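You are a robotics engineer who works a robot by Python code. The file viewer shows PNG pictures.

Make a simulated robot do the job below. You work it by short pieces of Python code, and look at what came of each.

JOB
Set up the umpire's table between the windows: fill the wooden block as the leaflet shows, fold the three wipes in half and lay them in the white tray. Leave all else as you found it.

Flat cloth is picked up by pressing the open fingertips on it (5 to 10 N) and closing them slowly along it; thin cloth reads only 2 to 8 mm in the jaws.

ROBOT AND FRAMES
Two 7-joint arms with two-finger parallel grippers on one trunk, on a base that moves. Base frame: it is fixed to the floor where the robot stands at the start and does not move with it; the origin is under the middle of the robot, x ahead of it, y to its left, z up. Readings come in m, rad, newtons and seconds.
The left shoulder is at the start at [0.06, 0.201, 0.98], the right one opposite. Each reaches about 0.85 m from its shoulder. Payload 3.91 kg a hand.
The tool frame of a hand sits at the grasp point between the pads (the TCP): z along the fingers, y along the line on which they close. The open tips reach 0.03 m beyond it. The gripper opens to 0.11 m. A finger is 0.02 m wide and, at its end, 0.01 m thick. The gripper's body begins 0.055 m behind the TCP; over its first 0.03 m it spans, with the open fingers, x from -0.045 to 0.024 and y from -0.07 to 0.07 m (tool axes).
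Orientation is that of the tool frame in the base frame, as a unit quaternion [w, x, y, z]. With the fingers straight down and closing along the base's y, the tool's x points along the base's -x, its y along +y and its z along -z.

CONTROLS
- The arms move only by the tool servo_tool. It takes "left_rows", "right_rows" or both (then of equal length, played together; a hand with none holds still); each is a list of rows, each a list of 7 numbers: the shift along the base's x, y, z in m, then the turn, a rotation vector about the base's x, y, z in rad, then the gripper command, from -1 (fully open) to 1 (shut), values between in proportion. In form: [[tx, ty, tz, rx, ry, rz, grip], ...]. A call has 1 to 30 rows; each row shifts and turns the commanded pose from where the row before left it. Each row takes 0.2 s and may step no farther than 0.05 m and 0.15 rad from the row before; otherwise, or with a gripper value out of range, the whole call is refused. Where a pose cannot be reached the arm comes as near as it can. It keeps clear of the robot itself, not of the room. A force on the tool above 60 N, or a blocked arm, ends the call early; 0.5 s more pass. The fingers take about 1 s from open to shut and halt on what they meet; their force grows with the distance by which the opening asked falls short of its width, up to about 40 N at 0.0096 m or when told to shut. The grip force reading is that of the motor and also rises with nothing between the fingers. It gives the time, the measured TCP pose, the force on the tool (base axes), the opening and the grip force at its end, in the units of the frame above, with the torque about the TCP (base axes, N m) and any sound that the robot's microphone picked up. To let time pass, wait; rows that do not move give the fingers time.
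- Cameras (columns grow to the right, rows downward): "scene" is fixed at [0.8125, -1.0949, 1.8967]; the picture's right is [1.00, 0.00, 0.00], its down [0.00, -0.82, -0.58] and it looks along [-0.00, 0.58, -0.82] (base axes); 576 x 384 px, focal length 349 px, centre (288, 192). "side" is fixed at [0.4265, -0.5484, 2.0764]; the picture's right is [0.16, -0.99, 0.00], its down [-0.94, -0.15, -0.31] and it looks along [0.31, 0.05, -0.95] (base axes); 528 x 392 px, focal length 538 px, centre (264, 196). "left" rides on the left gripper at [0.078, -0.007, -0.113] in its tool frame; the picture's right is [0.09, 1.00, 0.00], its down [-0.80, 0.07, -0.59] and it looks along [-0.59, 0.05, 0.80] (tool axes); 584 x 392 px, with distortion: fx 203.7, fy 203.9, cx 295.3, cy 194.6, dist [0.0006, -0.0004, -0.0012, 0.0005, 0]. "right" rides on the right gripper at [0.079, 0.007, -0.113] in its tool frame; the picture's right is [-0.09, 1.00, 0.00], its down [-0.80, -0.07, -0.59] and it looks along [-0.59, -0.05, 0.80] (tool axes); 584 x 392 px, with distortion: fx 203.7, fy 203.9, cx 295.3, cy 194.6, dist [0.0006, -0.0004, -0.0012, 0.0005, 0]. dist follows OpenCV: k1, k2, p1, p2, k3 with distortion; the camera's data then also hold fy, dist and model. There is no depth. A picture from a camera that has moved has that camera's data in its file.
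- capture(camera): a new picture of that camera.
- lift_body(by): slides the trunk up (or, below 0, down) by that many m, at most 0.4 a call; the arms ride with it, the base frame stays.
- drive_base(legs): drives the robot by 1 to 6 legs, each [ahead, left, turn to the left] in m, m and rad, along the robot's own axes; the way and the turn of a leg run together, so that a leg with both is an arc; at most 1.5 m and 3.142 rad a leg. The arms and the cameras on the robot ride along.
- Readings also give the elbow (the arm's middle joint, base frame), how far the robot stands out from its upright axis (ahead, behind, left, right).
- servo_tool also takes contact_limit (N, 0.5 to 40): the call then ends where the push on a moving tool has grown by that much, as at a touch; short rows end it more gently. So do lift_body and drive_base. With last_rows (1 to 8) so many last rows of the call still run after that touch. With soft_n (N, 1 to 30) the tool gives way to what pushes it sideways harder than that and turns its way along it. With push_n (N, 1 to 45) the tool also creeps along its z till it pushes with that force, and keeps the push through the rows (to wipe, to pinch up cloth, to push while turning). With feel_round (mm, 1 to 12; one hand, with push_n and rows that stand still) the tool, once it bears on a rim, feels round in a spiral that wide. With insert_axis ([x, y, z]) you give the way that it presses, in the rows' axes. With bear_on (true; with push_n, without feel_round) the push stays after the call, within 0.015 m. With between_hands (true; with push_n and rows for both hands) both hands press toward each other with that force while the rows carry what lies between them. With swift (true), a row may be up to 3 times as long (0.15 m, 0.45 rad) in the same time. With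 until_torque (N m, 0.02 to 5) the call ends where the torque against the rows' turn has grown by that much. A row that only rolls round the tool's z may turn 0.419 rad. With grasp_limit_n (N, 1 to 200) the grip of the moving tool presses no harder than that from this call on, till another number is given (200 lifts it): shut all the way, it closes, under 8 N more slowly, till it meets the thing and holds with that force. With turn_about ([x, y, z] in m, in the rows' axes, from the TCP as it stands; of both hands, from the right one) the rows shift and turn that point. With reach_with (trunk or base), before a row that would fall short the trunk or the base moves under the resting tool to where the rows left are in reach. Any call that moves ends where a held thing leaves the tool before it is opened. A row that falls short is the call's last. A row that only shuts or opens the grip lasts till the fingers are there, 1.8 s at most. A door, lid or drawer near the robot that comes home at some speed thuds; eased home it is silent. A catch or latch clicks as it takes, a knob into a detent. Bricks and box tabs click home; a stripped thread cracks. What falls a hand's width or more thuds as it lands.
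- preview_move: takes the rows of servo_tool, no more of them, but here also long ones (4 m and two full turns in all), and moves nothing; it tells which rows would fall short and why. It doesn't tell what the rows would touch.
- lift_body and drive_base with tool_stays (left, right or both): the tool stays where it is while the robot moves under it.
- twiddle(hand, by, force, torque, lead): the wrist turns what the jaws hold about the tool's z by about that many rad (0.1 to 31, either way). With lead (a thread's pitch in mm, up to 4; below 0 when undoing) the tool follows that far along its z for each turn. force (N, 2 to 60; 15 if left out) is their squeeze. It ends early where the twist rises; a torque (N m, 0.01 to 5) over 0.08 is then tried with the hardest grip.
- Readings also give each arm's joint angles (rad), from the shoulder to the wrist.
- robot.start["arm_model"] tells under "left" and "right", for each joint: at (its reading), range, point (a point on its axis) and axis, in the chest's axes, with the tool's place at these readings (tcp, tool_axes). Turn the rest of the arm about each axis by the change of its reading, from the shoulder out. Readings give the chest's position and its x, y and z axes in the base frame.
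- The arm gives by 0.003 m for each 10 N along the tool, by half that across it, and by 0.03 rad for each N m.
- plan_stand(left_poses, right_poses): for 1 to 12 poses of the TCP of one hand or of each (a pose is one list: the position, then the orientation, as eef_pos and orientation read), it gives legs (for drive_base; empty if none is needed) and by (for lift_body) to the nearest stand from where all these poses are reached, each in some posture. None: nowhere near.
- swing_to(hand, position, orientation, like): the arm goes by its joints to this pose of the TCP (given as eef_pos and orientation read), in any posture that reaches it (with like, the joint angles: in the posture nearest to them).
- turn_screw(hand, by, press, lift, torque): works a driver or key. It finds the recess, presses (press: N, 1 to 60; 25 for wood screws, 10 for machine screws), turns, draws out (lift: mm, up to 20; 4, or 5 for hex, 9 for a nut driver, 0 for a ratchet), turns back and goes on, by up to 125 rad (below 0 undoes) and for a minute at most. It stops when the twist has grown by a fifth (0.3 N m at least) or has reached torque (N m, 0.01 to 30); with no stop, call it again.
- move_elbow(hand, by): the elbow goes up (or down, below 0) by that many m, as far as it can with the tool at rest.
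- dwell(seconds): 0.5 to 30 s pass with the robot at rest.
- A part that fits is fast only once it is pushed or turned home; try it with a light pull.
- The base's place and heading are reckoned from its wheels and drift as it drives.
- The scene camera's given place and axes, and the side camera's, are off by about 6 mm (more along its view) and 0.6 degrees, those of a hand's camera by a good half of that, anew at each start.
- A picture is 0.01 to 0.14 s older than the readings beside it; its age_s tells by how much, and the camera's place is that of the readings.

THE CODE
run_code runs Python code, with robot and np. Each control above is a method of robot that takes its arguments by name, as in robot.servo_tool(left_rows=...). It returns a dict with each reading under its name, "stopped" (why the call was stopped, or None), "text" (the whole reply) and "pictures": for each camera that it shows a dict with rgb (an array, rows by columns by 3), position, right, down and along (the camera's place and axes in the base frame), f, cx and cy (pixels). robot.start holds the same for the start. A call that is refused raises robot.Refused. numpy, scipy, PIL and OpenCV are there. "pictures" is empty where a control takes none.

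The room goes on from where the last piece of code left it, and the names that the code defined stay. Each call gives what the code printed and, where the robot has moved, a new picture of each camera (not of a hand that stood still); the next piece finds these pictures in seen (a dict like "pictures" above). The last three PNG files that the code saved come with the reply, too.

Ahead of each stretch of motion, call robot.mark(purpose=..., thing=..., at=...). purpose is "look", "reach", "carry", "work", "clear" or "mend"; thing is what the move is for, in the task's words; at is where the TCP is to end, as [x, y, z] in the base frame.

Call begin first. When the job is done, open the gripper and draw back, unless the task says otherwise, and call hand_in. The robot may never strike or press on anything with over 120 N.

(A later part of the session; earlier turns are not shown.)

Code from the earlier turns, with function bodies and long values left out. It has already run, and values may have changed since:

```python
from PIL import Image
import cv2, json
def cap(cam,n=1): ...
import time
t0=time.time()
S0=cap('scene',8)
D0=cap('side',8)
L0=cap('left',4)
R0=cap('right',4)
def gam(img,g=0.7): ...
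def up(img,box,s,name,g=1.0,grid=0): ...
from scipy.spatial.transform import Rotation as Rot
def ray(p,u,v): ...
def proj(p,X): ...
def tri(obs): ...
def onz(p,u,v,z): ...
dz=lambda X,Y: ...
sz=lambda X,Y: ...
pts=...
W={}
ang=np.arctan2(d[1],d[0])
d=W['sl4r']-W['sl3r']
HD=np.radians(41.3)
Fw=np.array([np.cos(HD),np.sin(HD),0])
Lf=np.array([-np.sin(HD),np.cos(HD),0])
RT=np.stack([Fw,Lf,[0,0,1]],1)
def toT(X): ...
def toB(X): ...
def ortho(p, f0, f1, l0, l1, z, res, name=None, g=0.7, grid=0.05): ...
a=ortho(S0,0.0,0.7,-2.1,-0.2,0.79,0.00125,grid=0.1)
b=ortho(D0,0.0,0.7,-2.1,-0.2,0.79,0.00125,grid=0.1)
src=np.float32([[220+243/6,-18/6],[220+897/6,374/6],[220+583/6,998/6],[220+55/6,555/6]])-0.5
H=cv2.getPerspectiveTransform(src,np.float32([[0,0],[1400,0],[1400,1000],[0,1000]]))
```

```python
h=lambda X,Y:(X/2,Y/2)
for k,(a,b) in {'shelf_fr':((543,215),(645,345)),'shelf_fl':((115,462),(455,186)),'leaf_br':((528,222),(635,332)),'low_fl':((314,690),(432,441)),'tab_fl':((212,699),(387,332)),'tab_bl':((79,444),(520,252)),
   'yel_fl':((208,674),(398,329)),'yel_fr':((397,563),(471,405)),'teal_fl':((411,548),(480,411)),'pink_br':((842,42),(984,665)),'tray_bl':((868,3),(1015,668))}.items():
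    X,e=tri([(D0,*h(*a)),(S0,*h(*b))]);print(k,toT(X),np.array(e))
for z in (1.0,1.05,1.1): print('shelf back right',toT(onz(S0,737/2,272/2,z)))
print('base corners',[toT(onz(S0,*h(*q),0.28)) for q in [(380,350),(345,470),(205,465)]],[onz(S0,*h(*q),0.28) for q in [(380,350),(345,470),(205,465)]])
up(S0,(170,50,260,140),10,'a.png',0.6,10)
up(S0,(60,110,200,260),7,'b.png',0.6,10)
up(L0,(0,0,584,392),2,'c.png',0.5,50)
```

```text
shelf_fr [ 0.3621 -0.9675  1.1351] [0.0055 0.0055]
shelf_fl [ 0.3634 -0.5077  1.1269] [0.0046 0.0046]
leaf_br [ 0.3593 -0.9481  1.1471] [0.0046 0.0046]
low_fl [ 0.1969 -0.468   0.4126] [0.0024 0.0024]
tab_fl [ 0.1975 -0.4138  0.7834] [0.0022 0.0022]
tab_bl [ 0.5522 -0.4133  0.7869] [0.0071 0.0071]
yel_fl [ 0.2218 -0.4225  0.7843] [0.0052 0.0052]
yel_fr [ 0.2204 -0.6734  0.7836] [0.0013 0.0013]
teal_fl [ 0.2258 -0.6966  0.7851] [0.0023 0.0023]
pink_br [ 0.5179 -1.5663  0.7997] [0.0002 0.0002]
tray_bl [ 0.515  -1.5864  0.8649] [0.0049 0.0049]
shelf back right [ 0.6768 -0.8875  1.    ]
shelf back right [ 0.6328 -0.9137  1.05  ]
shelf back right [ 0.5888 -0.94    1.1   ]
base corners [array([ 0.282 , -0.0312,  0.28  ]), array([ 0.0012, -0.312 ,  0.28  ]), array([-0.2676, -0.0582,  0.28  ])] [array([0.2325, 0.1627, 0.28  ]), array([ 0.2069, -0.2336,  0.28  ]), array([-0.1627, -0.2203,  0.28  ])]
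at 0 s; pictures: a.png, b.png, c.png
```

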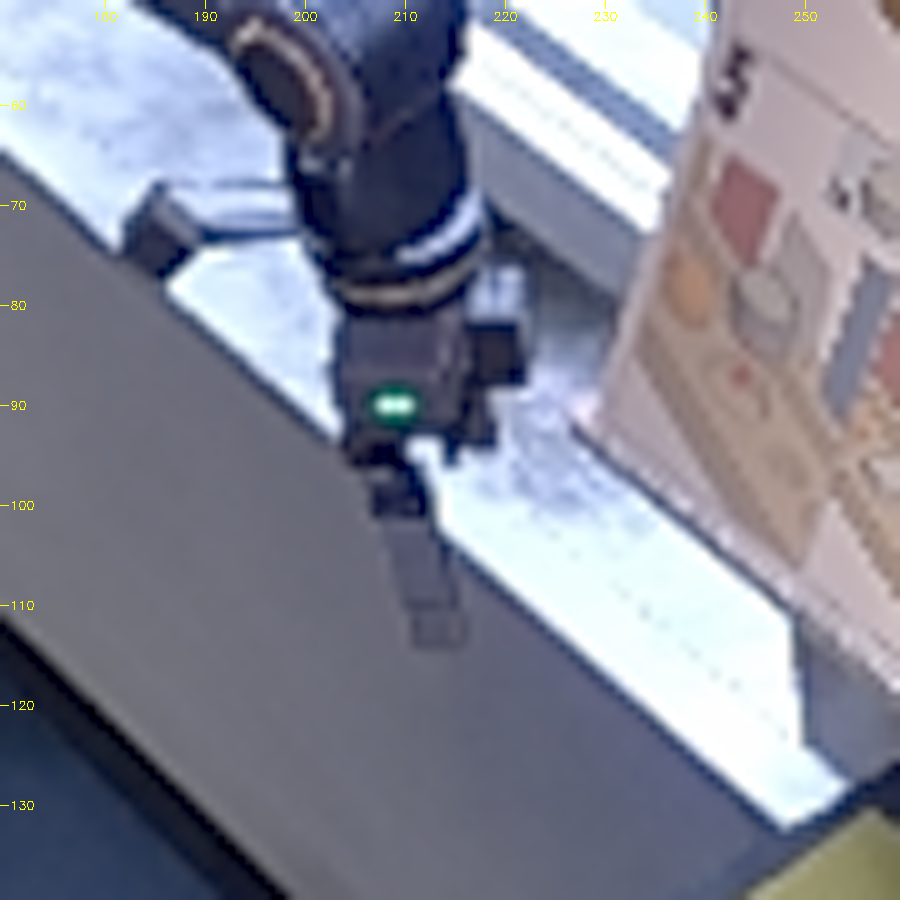

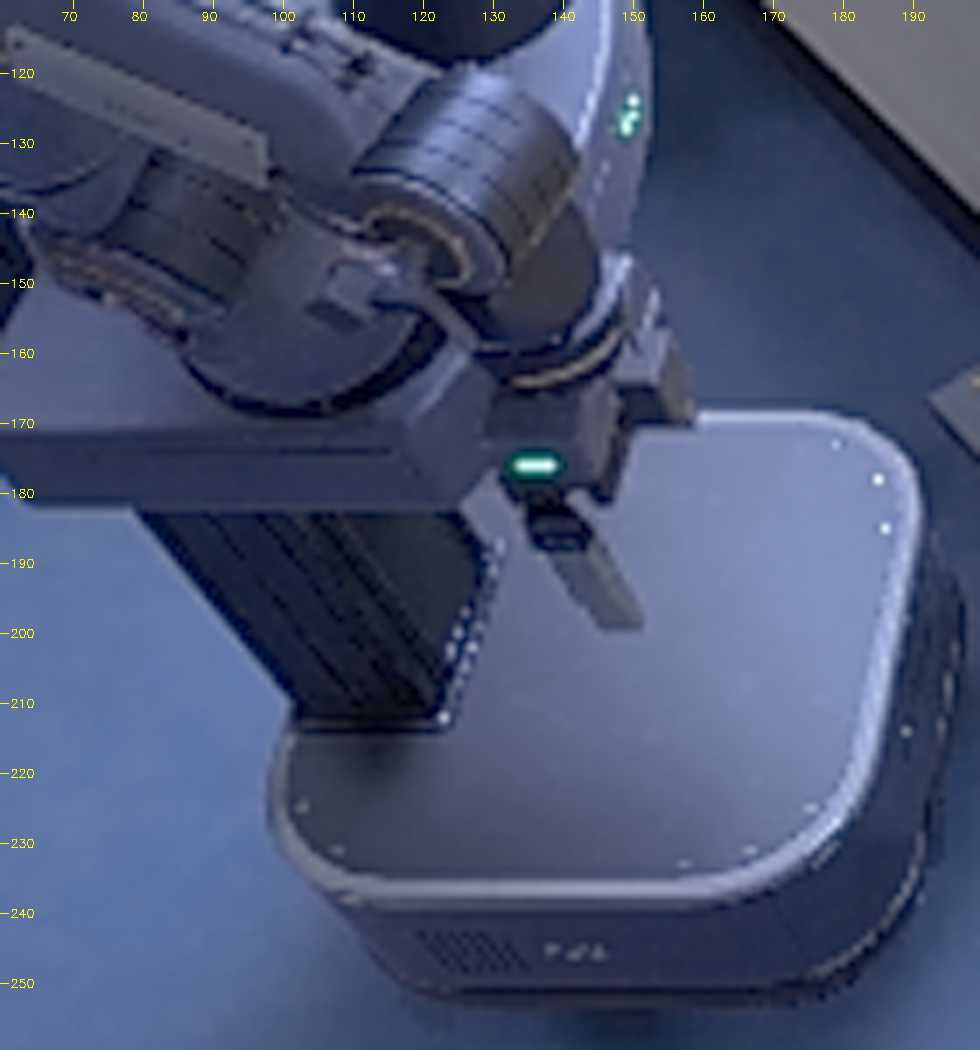

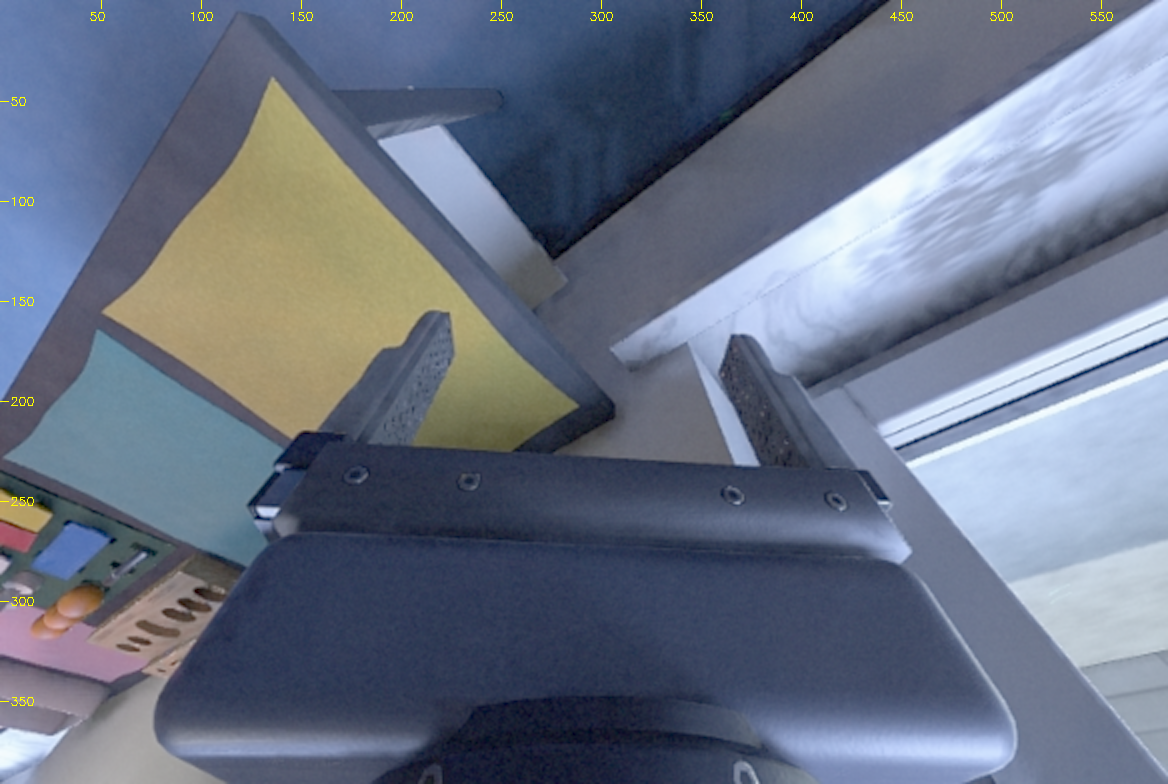

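```python
a=ortho(S0,-1.2,0.7,-2.4,0.8,0.0,0.004,grid=0.4,g=0.55); b=ortho(D0,-1.2,0.7,-2.4,0.8,0.0,0.004,grid=0.4,g=0.55)
Image.fromarray(np.vstack([a,b])).save('a.png')
up(D0,(90,0,200,60),10,'b.png',0.7,10)
up(D0,(90,70,260,180),8,'c.png',0.8,10)
def leg_to(cur,tgt):
    x,y,h=cur; X,Y,H=tgt; th=H-h
    d=np.array([[np.cos(h),np.sin(h)],[-np.sin(h),np.cos(h)]])@np.array([X-x,Y-y])
    if abs(th)<1e-4: return [d[0],d[1],th]
    V=np.array([[np.sin(th),-(1-np.cos(th))],[1-np.cos(th),np.sin(th)]])/th
    v=np.linalg.solve(V,d); return [v[0],v[1],th]
def sim(cur,leg,n=8):
    out=[];x,y,h=cur
    for i in range(n*20):
        h2=h+leg[2]/n/40
        x+=(np.cos(h2)*leg[0]-np.sin(h2)*leg[1])/n/20;y+=(np.sin(h2)*leg[0]+np.cos(h2)*leg[1])/n/20;h+=leg[2]/n/20
        if i%20==19: out.append((x,y,h))
    return out
cur=(0.0055,-0.0005,-0.002)
w1=(*toB([-0.17,-0.08,0])[:2],-0.002); w2=(*toB([-0.20,-1.25,0])[:2],HD)
legs=[leg_to(cur,w1),leg_to(w1,w2)];print(legs)
for c,l in zip([cur,w1],legs):
    for x,y,hh in sim(c,l):
        Rz=Rot.from_euler('z',hh).as_matrix()
        print(toT([x,y,0])[:2],toT(np.array([x,y,0])+Rz@[0.51,0.02,0])[:2],toT(np.array([x,y,0])+Rz@[0.35,-0.4,0])[:2])
```

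```text
[[np.float64(-0.08007100582983828), np.float64(-0.17196190006222398), 0.0], [np.float64(0.39416796667865706), np.float64(-1.1294522974439871), np.float64(0.7228209810736581)]]
[-0.0179 -0.0135] [ 0.3778 -0.3359] [-0.02  -0.545]
[-0.0396 -0.023 ] [ 0.3561 -0.3454] [-0.0418 -0.5545]
[-0.0614 -0.0325] [ 0.3343 -0.3549] [-0.0635 -0.564 ]
[-0.0831 -0.042 ] [ 0.3126 -0.3644] [-0.0852 -0.5735]
[-0.1048 -0.0515] [ 0.2909 -0.3739] [-0.1069 -0.583 ]
[-0.1265 -0.061 ] [ 0.2692 -0.3834] [-0.1287 -0.5925]
[-0.1483 -0.0705] [ 0.2474 -0.3929] [-0.1504 -0.602 ]
[-0.17 -0.08] [ 0.2257 -0.4024] [-0.1721 -0.6115]
[-0.2201 -0.2208] [ 0.2031 -0.5062] [-0.1743 -0.7504]
[-0.2573 -0.3656] [ 0.1899 -0.6116] [-0.1639 -0.8888]
[-0.2813 -0.5132] [ 0.1863 -0.7178] [-0.141  -1.0258]
[-0.2919 -0.6623] [ 0.1922 -0.8239] [-0.1059 -1.1602]
[-0.289  -0.8117] [ 0.2078 -0.929 ] [-0.0588 -1.2908]
[-0.2726 -0.9603] [ 0.2327 -1.0323] [-0.0002 -1.4167]
[-0.2428 -1.1068] [ 0.2669 -1.1329] [ 0.0697 -1.5367]
[-0.2  -1.25] [ 0.31 -1.23] [ 0.15 -1.65]
at 0 s; pictures: a.png, b.png, c.png
```

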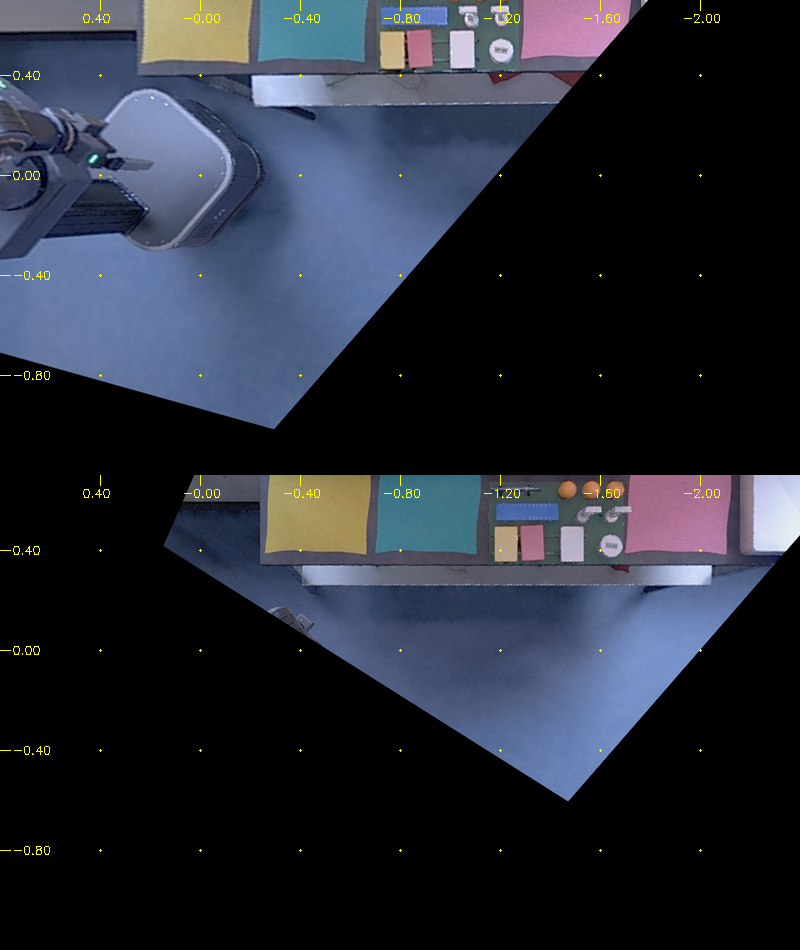

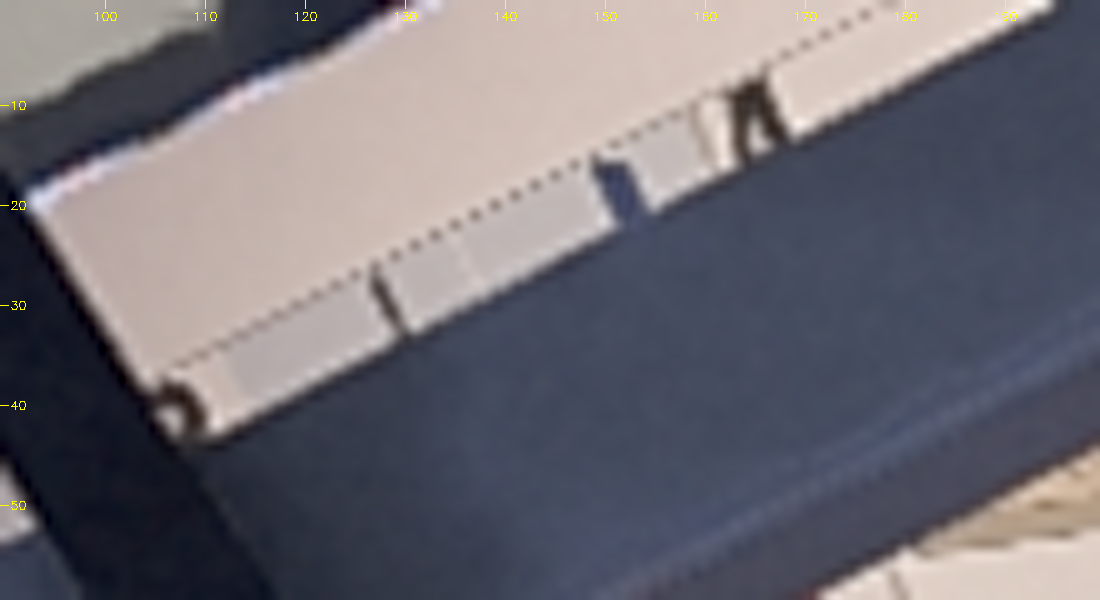

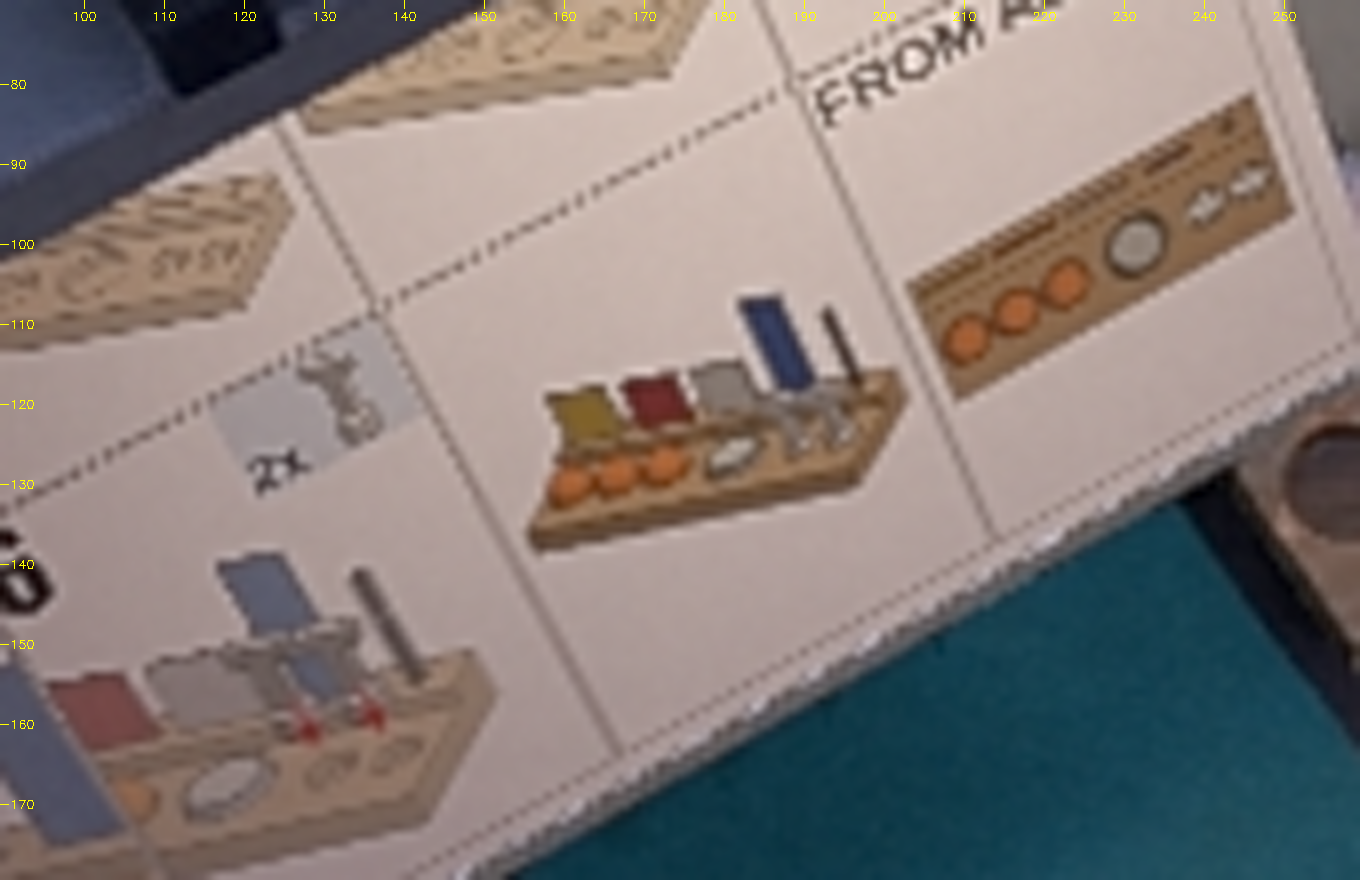

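```python
from scipy.optimize import least_squares
AM=robot.start['arm_model']
def fk(hand,q):
    m=AM[hand];R=np.eye(3);t=np.zeros(3);pts=[]
    for i in range(7):
        p=np.array(m['point'][i]);a=np.array(m['axis'][i]);a=a/np.linalg.norm(a)
        pts.append(R@p+t)
        Ri=Rot.from_rotvec(a*(q[i]-m['at'][i])).as_matrix()
        t=t+R@(p-Ri@p);R=R@Ri
    return R@np.array(m['tcp'])+t,R@np.array(m['tool_axes']).T,pts
def ik(hand,p,Rm,q0,w=0.02):
    rg=np.array(AM[hand]['range']);q0=np.clip(q0,rg[:,0]+1e-3,rg[:,1]-1e-3)
    def f(q):
        P_,R_,_=fk(hand,q)
        return np.r_[(P_-p)*10,Rot.from_matrix(R_@Rm.T).as_rotvec()*2,w*(q-q0)]
    s=least_squares(f,q0,bounds=(rg[:,0],rg[:,1]),max_nfev=60)
    return s.x,np.linalg.norm(s.fun[:6])
def frame(z,x):
    z=np.array(z,float);z/=np.linalg.norm(z);x=np.array(x,float);x-=z*(x@z);x/=np.linalg.norm(x)
    return np.stack([x,np.cross(z,x),z],1)
c=lambda a:np.cos(np.radians(a)); s=lambda a:np.sin(np.radians(a))
def Rpick(al): return frame([c(al),0,-s(al)],[-1,0,-0.01])   # camera toward robot
def Rplace(al): return frame([s(al),0,-c(al)],[1,0,1])       # camera on top
for bF,bL,cz in [(-0.2,-1.25,0.98),(-0.2,-1.15,0.98),(-0.2,-1.25,1.08)]:
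    ch=np.array([bF,bL,cz]);print('base',ch)
    q=np.array(AM['left']['at'])
    for Lp,Ls in [(-1.018,-0.998),(-1.18,-1.143)]:
        q1,e=ik('left',np.array([0.205,Lp,0.82])-ch,Rpick(60),q);print('pick',q1,e,fk('left',q1)[2][3]+ch)
        for sg in (1,-1):
            q0=q1.copy();q0[6]+=sg*np.pi
            q2,e=ik('left',np.array([0.505,Ls,0.90])-ch,Rplace(60),q0);print('  place',q2,e,fk('left',q2)[2][3]+ch)
    Rg=frame([0,-c(65),-s(65)],[0,1,0])
    q1,e=ik('left',np.array([0.32,-1.0,0.82])-ch,Rg,q);print('gauge',q1,e,fk('left',q1)[2][3]+ch)
```

```text
base [-0.2  -1.25  0.98]
pick [ 0.4293  0.4041  0.384   2.3663 -2.0163  0.4324  1.7243] 0.002658963069517494 [-0.0213 -0.8889  1.2532]
  place [-0.0993  0.7893 -0.2791  1.5161 -0.0427 -0.2163  3.002 ] 0.001376958198391737 [ 0.0967 -0.9882  1.2123]
  place [ 0.3879  0.8238  0.4701  1.5161 -2.3411  0.391  -1.4036] 0.0002556049383825539 [ 0.0876 -0.8806  1.1639]
pick [-0.2795  0.647   0.2422  2.2596 -1.7605  0.6641  2.0297] 0.0017821149111960702 [ 0.0538 -1.0078  1.2531]
  place [-0.5958  0.9958 -0.6307  1.4852  0.3936 -0.1971  3.002 ] 0.0014061052948374328 [ 0.0928 -1.134   1.2079]
  place [-0.1087  0.8963  0.1466  1.4849 -2.2056  0.5096 -1.1826] 0.0002276369912298133 [ 0.1205 -1.002   1.1887]
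gauge [ 0.5811  0.7863  0.523   1.4745 -0.3329  0.9969 -1.5728] 0.0007468929246097148 [ 0.058  -0.8423  1.1596]
base [-0.2  -1.15  0.98]
pick [-0.0015  0.5513  0.3251  2.3395 -1.8884  0.6239  1.9518] 0.0019471902797655067 [ 0.035  -0.849   1.2509]
  place [-0.4559  0.916  -0.5309  1.5162  0.2534 -0.2256  3.002 ] 0.0014225907776269984 [ 0.0987 -0.9878  1.2145]
  place [ 0.0702  0.8643  0.2843  1.516  -2.2766  0.5025 -1.249 ] 0.00021267224269849315 [ 0.1145 -0.8553  1.1804]
pick [-1.3331  0.9826 -0.731   2.0524 -0.1558  0.1578  0.9579] 0.0007899283042390994 [-0.0758 -1.1399  1.2504]
  place [-0.8771  1.2423 -0.9032  1.3459  0.766  -0.0337  3.002 ] 0.0006484655594206006 [ 0.0627 -1.1413  1.1675]
  place [-0.8946  1.2643 -0.9454  1.3457 -0.2232 -0.0242 -2.2566] 0.0001741836854819607 [ 0.0598 -1.1487  1.1627]
gauge [ 0.4183  0.8331  0.5606  1.5548 -0.4177  0.8843 -1.3133] 0.0006980032790386507 [ 0.0866 -0.7741  1.1591]
base [-0.2  -1.25  1.08]
pick [-0.2865  0.8782 -0.5716  2.3238 -0.2261 -0.5443  0.1529] 0.0009579100552155647 [ 0.1075 -1.0425  1.3085]
  place [ 0.014   0.9941 -0.2175  1.49   -0.0771 -0.4106  3.002 ] 0.00030009542962497606 [ 0.1414 -0.9806  1.2524]
  place [-0.1475  1.0437 -0.4736  1.49   -0.2653 -0.4381 -2.9   ] 0.00023308791451358125 [ 0.147  -1.0295  1.2551]
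pick [ 0.1083  1.0918  0.5117  2.2204 -2.2124  1.0244  2.1938] 0.0013851148738536273 [ 0.1564 -0.9637  1.2158]
  place [-0.4373  1.1657 -0.4765  1.4589  0.3559 -0.4028  3.002 ] 0.0015806614996819073 [ 0.1395 -1.1254  1.251 ]
  place [ 0.1401  1.1514  0.4234  1.4587 -2.5335  0.7032 -1.1363] 0.00019762163386000895 [ 0.1639 -0.9599  1.1951]
gauge [ 0.6562  1.0097  0.5471  1.4514 -0.5091  0.8537 -1.548 ] 0.0007712800368725396 [ 0.0849 -0.8219  1.1894]
at 0 s; pictures: none, as the robot has not moved
```

```python
w1=(*toB([-0.15,-0.10,0])[:2],-0.002); w2=(*toB([-0.21,-1.22,0])[:2],HD)
legs=[[float(x) for x in l] for l in (leg_to(cur,w1),leg_to(w1,w2))]
robot.mark(purpose='reach',thing='yellow card',at=toB([0.30,-1.20,0.966]).tolist())
r=robot.drive_base(legs=legs); print(r['text'])
print(toT(r['left_eef_pos']),toT(r['chest position']))
```

```text
t: 7.1
left_eef_pos: [1.0163, -0.6903, 0.9664]
left_orientation: [-0.001, -0.351, 0.936, 0.001]
left_force: [0.1, 0.0, -0.2]
left_torque: [0.01, 0.01, -0.01]
left_opening: 0.11
left_grip_force: 0.0
left_joint angles: [-0.52, 0.733, -0.075, 1.274, -0.274, 1.307, 0.557]
left_elbow: [0.718, -0.74, 1.254]
right_eef_pos: [1.1721, -1.1145, 0.9833]
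right_orientation: [-0.001, -0.351, 0.936, 0.001]
right_force: [0.3, 0.0, 0.3]
right_torque: [0.0, 0.03, 0.0]
right_opening: 0.11
right_grip_force: 0.0
right_joint angles: [0.332, 0.026, -0.042, 1.782, -0.346, 1.222, -0.272]
right_elbow: [0.906, -1.241, 1.296]
trunk travel left (down, up): [-0.424, 0.166]
robot x, y, heading: [0.6437, -1.0467, 0.715]
stands out: [0.56, 0.29, 0.3, 0.47]
chest position: [0.6458, -1.0444, 0.9798]
chest axes: [[0.754, 0.6568, -0.0016], [-0.6568, 0.754, 0.0006], [0.0016, 0.0006, 1.0]]
cut short: leg 2
[ 0.3079 -1.1894  0.9664] [-0.2041 -1.2108  0.9798]
at 7 s; pictures: scene, right, left, side
```

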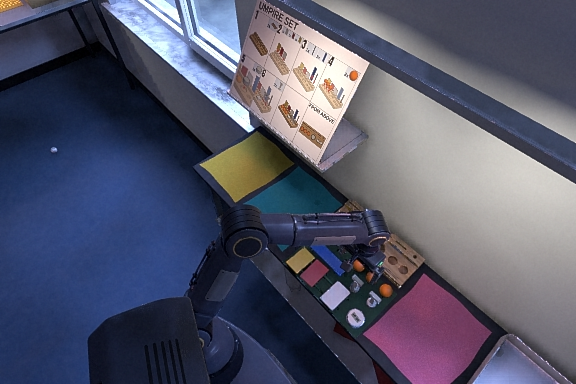

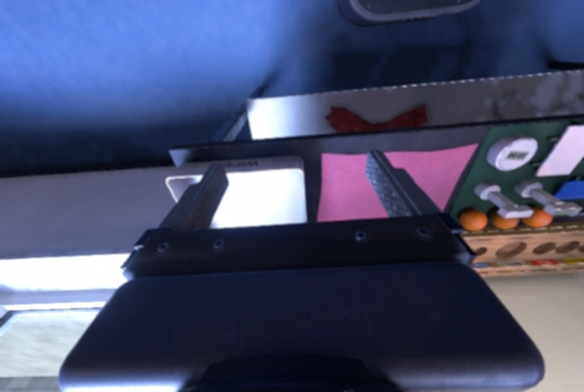

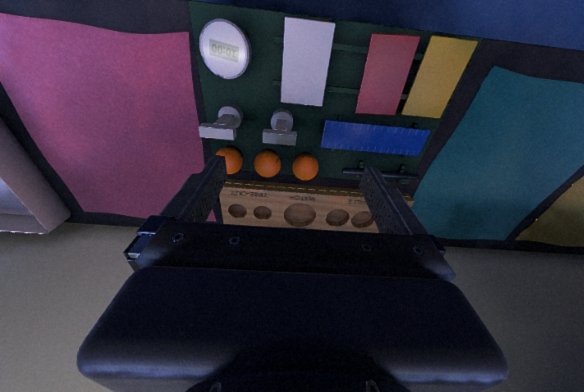

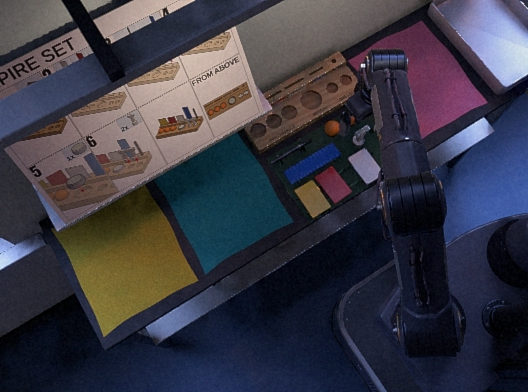

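```python
print(r['stopped'])
last=r
L1=cap('left',10); R1=cap('right',4); S1=cap('scene',4); D1=cap('side',4)
L1['tcp']=r['left_eef_pos'];L1['quat']=r['left_orientation']
up(L1,(190,0,490,240),5,'a.png',0.6,20)
ortho(L1,0.17,0.56,-1.35,-0.94,0.80,0.0004,'b.png',0.6,0.02)
up(R1,(140,80,584,300),3,'c.png',0.8,20)
```

```text
None
at 7 s; pictures: a.png, b.png, c.png
```

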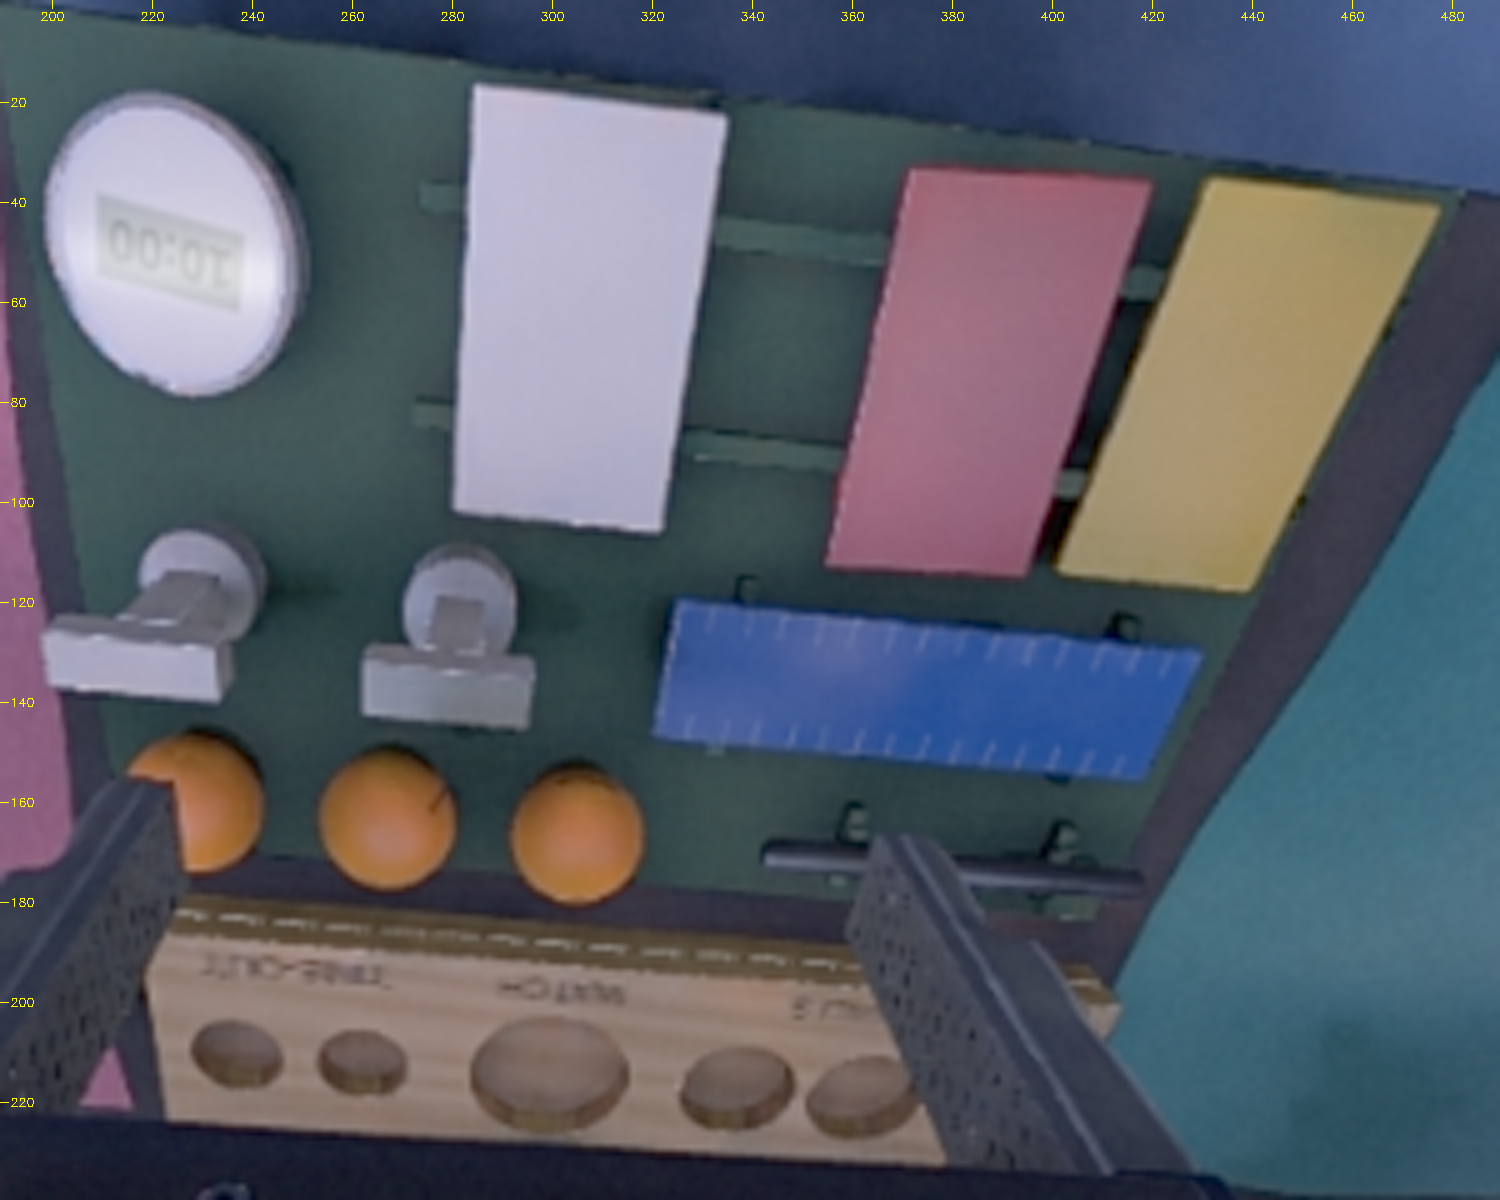

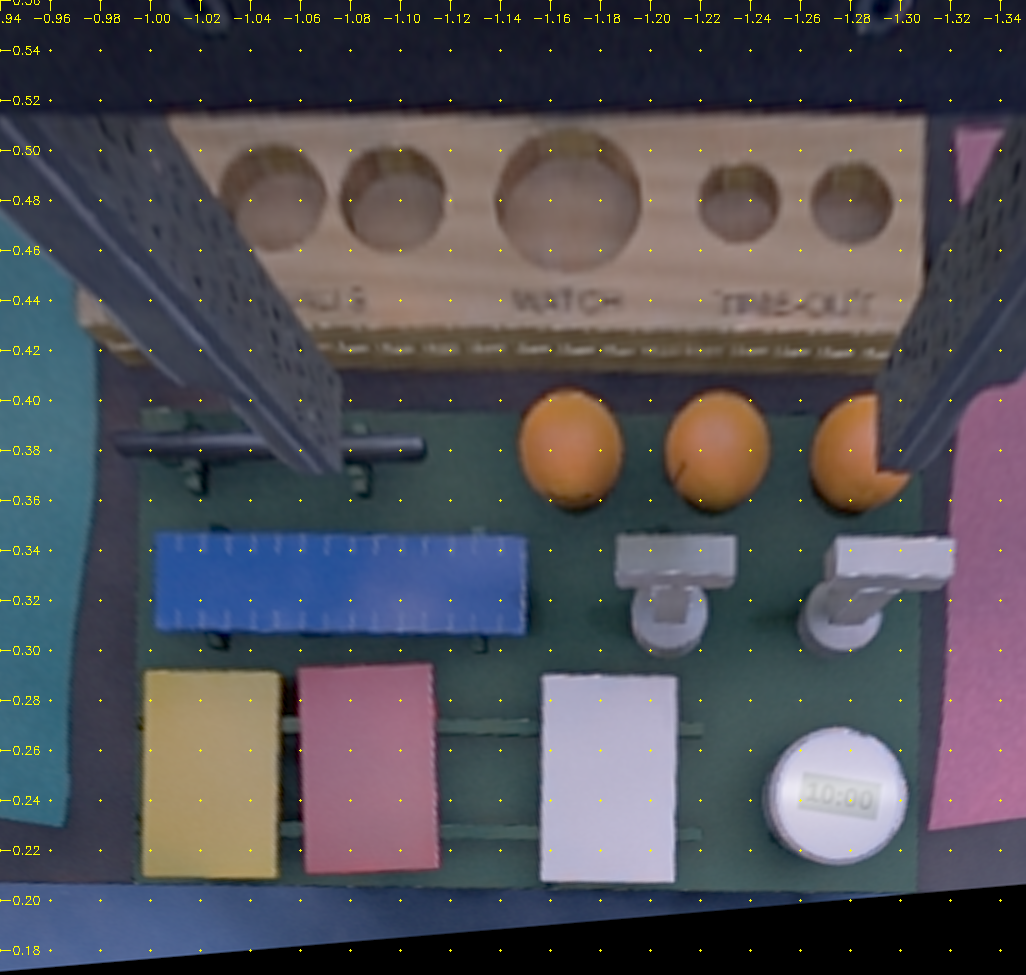

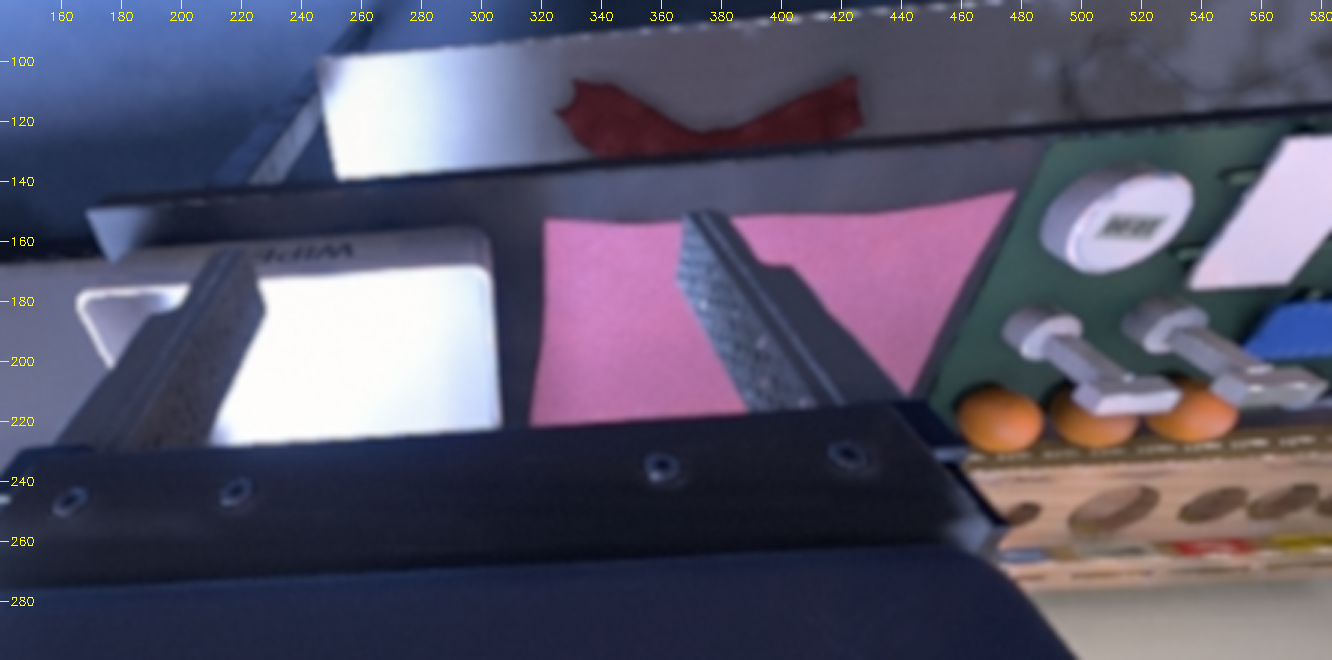

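```python
def q2R(q): return Rot.from_quat([q[1],q[2],q[3],q[0]]).as_matrix()
def R2q(Rm): x=Rot.from_matrix(Rm).as_quat(); return [float(x[3]),float(x[0]),float(x[1]),float(x[2])]
def camtool(p):
    Rt=q2R(p['quat']);t=np.array(p['tcp'])
    o=dict(p);o['position']=Rt.T@(p['position']-t)
    for k in('right','down','along'):o[k]=Rt.T@p[k]
    return o
ct=camtool(L1);print({k:ct[k] for k in('position','right','down','along')})
def side_view(p,x,name,y0=-0.09,y1=0.09,z0=-0.06,z1=0.045,res=0.00015,g=0.55):
    ys=np.arange(y0,y1,res);zs=np.arange(z1,z0,-res);Z,Y=np.meshgrid(zs,ys,indexing='ij')
    uv=proj(p,np.stack([np.full(Z.size,x),Y.ravel(),Z.ravel()],1)).reshape(*Z.shape,2).astype(np.float32)
    a=gam(cv2.remap(p['f32'],uv[...,0],uv[...,1],cv2.INTER_CUBIC),g).copy()
    for y in np.arange(np.ceil(y0/.01)*.01,y1,0.01):
        cv2.putText(a,'%d'%round(y*1000),(int((y-y0)/res)-10,12),0,0.4,(255,255,0),1)
        for z in np.arange(np.ceil(z0/.01)*.01,z1,0.01):
            cv2.circle(a,(int(round((y-y0)/res)),int(round((z1-z)/res))),1,(255,255,0),-1)
    for z in np.arange(np.ceil(z0/.01)*.01,z1,0.01): cv2.putText(a,'%d'%round(z*1000),(0,int((z1-z)/res)+4),0,0.4,(255,255,0),1)
    if name: Image.fromarray(a).save(name)
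    return a
L0['tcp']=robot.start['left_eef_pos'];L0['quat']=robot.start['left_orientation']
R0['tcp']=robot.start['right_eef_pos'];R0['quat']=robot.start['right_orientation']
R1['tcp']=r['right_eef_pos'];R1['quat']=r['right_orientation']
side_view(camtool(L0),0.01,'a.png');side_view(ct,0.01,'b.png');side_view(camtool(R0),0.01,'c.png')
```

```text
{'position': array([ 0.0786, -0.0078, -0.1128]), 'right': array([ 0.0885,  0.9961, -0.0009]), 'down': array([-0.8019,  0.0707, -0.5933]), 'along': array([-0.5908,  0.0532,  0.805 ])}
at 7 s; pictures: a.png, b.png, c.png
```

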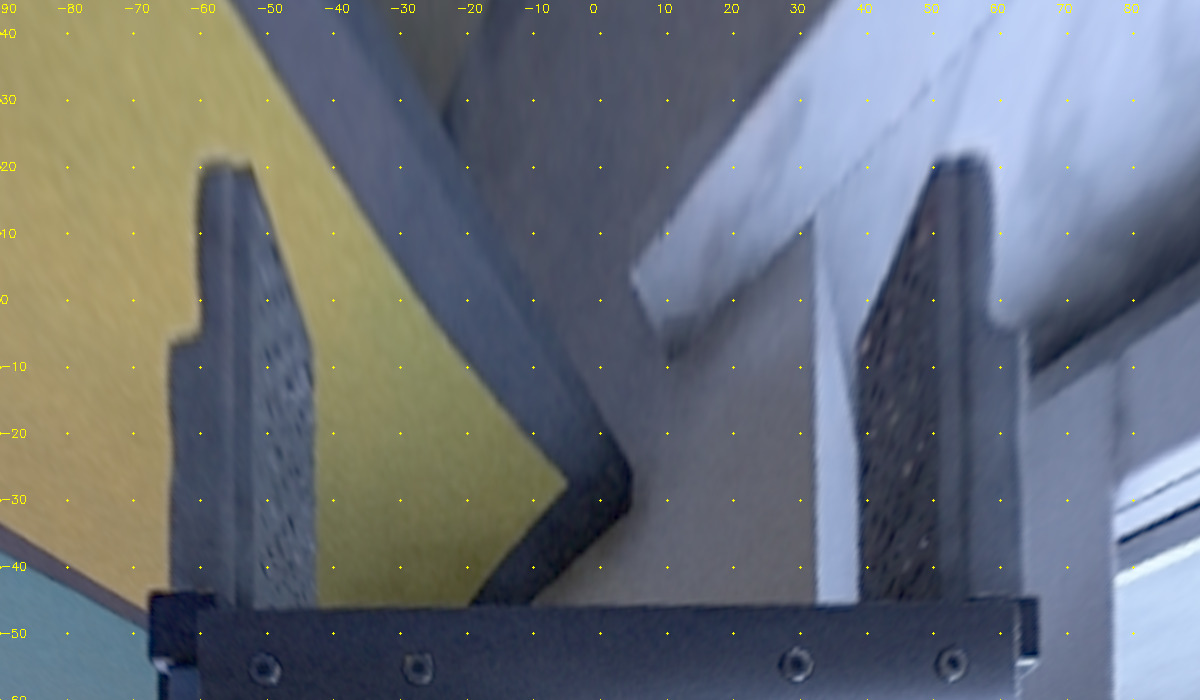

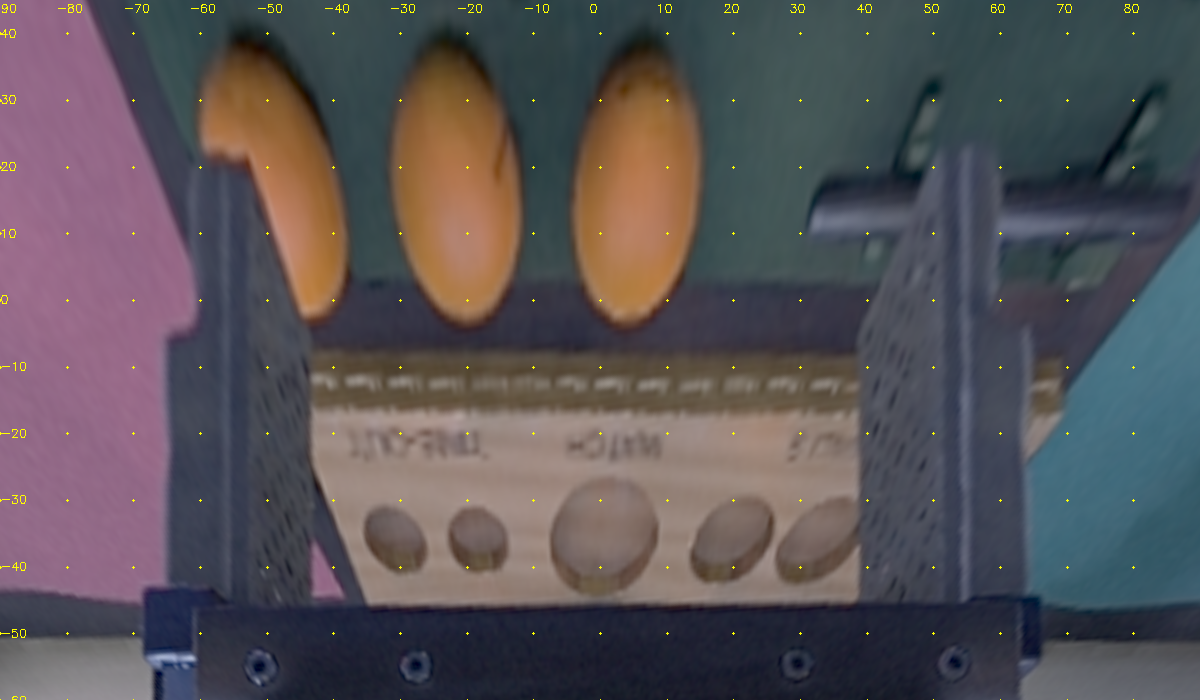

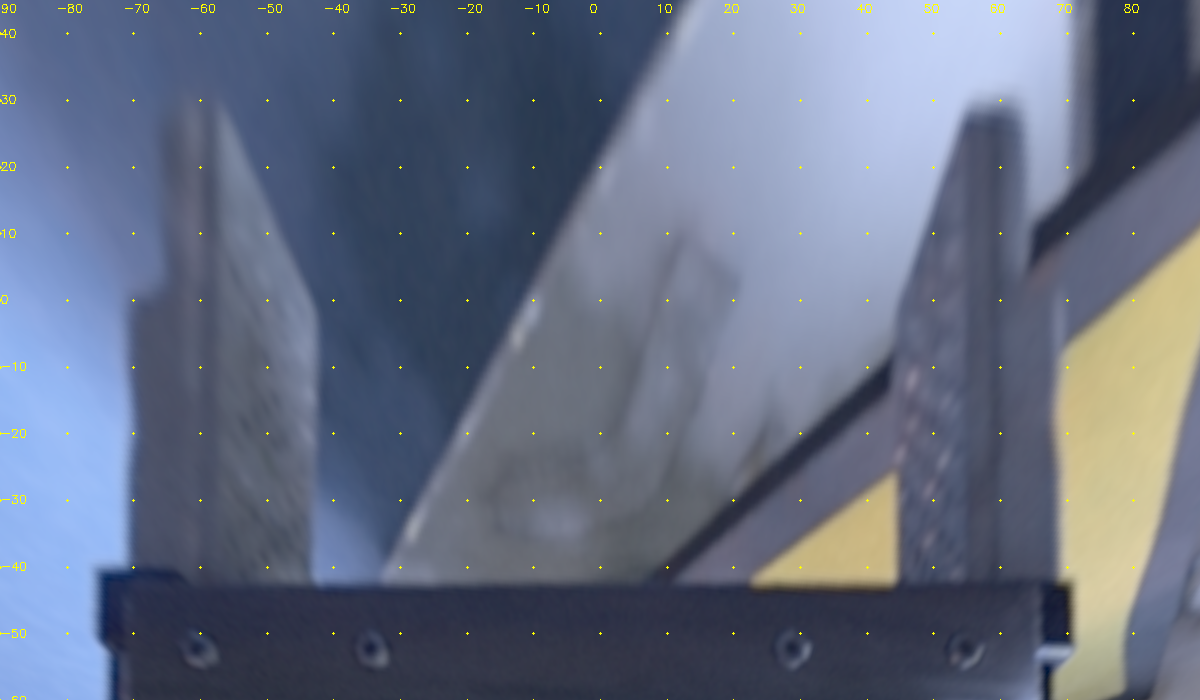

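```python
from scipy.spatial.transform import Slerp
G={'left':-1.0,'right':-1.0}
def gw(w): return float(np.clip(1-2*w/0.11,-1,1))
def pose(hand,rr=None):
    rr=rr or last
    return toT(rr[hand+'_eef_pos']),RT.T@q2R(rr[hand+'_orientation'])
def mkrows(hand,wps,v=0.04,w=0.13,start=None,ease=True,n=None,blend=0.0):
    """wps: list of (pos,R or None,grip or None) in table frame"""
    p,Rm=start if start is not None else pose(hand); g=G[hand]
    Ps=[np.array(p)];Rs=[Rm];Gs=[g]
    for wp in wps:
        Ps.append(np.array(wp[0],float) if wp[0] is not None else Ps[-1]);Rs.append(wp[1] if wp[1] is not None else Rs[-1]);Gs.append(wp[2] if len(wp)>2 and wp[2] is not None else Gs[-1])
    T=[0]
    for i in range(1,len(Ps)):
        vv=wps[i-1][3] if len(wps[i-1])>3 else v
        T.append(T[-1]+max(np.linalg.norm(Ps[i]-Ps[i-1])/vv,Rot.from_matrix(Rs[i]@Rs[i-1].T).magnitude()/w,1e-3))
    T=np.array(T);tot=T[-1]
    if n is None: n=int(np.ceil(tot+(1.0 if ease and tot>2 else 0)))
    n=max(n,1)
    wt=np.ones(n)
    if ease and n>3: wt[0]=wt[-1]=0.5
    ts=np.clip(np.r_[0,np.cumsum(wt)]/wt.sum()*tot,0,tot)
    sl=Slerp(T,Rot.from_matrix(np.array(Rs)))
    Pi=np.stack([np.interp(ts,T,np.array(Ps)[:,k]) for k in range(3)],1);Ri=sl(ts);Gi=np.interp(ts,T,Gs)
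    rows=[]
    for i in range(1,n+1):
        rows.append([*map(float,toB(Pi[i]-Pi[i-1])),*map(float,toB((Ri[i]*Ri[i-1].inv()).as_rotvec())),float(np.clip(Gi[i],-1,1))])
    return rows
def rep(hand,rr=None):
    rr=rr or last;p,Rm=pose(hand,rr)
    print(hand,'t',rr['t'],'p',p,'z',Rm[:,2],'x',Rm[:,0],'F',toT(rr[hand+'_force']),'Tq',toT(rr[hand+'_torque']),'open',rr[hand+'_opening'],'gf',rr[hand+'_grip_force'],'\n   q',rr[hand+'_joint angles'],'elb',toT(rr[hand+'_elbow']),'chest',toT(rr['chest position']),'stop:',rr['stopped'])
    ex=[l for l in rr['text'].split('\n') if not any(l.startswith(k) for k in('t:','left_','right_','trunk travel','robot x','stands out','chest '))]
    if ex: print('   ',ex)
def run(hand,rows,**kw):
    global last
    for i in range(0,len(rows),30):
        last=robot.servo_tool(**{hand+'_rows':rows[i:i+30]},**kw); G[hand]=rows[i:i+30][-1][6]
        if last['stopped']: break
    rep(hand); return last
def go(hand,wps,v=0.04,w=0.13,n=None,ease=True,hold=0,**kw):
    rows=mkrows(hand,wps,v,w,n=n,ease=ease)
    rows+= [[0,0,0,0,0,0,rows[-1][6]]]*hold
    return run(hand,rows,**kw)
def prev(hand,wps,start=None):
    rows=mkrows(hand,wps,start=start)
    if len(rows)>30: rows=mkrows(hand,wps,start=start,n=30)
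    print(robot.preview_move(**{hand+'_rows':rows})['text'])
def mark(p,t,at): robot.mark(purpose=p,thing=t,at=[float(x) for x in toB(at)])
V={'L1':L1}
def view(name,hand='left',n=8):
    global last
    ims=[]
    for i in range(n):
        rr=robot.capture(camera=hand);p=rr['pictures'][hand];ims.append(p['rgb'].astype(np.float32))
    if hand+'_eef_pos' in rr: last=rr
    p=dict(p);p['f32']=np.mean(ims,0);p['tcp']=last[hand+'_eef_pos'];p['quat']=last[hand+'_orientation'];p['open']=last[hand+'_opening'];p['hand']=hand
    V[name]=p;return p
L1['open']=0.11;L1['hand']='left'
tgt=[0.19,-1.025,0.875]
prev('left',[(tgt,Rpick(60),gw(0.058))])
mark('reach','yellow card',tgt)
go('left',[(tgt,Rpick(60),gw(0.058))])
p=view('L2');up(p,(92,0,492,260),4,'a.png',0.6,20)
print(camtool(p)['position'],camtool(p)['along'],camtool(p)['right'])
```

```text
every row is in reach
left t 9.3 p [ 0.1901 -1.0251  0.8749] z [ 0.4994 -0.0002 -0.8664] x [-0.8664 -0.0007 -0.4994] F [0.  0.  0.1] Tq [0.0114 0.0433 0.    ] open 0.058 gf 0.1 
   q [-0.75, 0.264, -0.644, 2.379, -1.33, 0.234, 1.337] elb [-0.0801 -0.9533  1.307 ] chest [-0.2046 -1.2105  0.9798] stop: None
    ["left joints allow a turn about the tool's z of: [4.363, -4.189]"]
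[ 0.079  -0.0075 -0.1127] [-0.5923  0.0522  0.8041] [ 0.0875  0.9961 -0.0002]
at 9 s; pictures: scene, left, side, a.png
```

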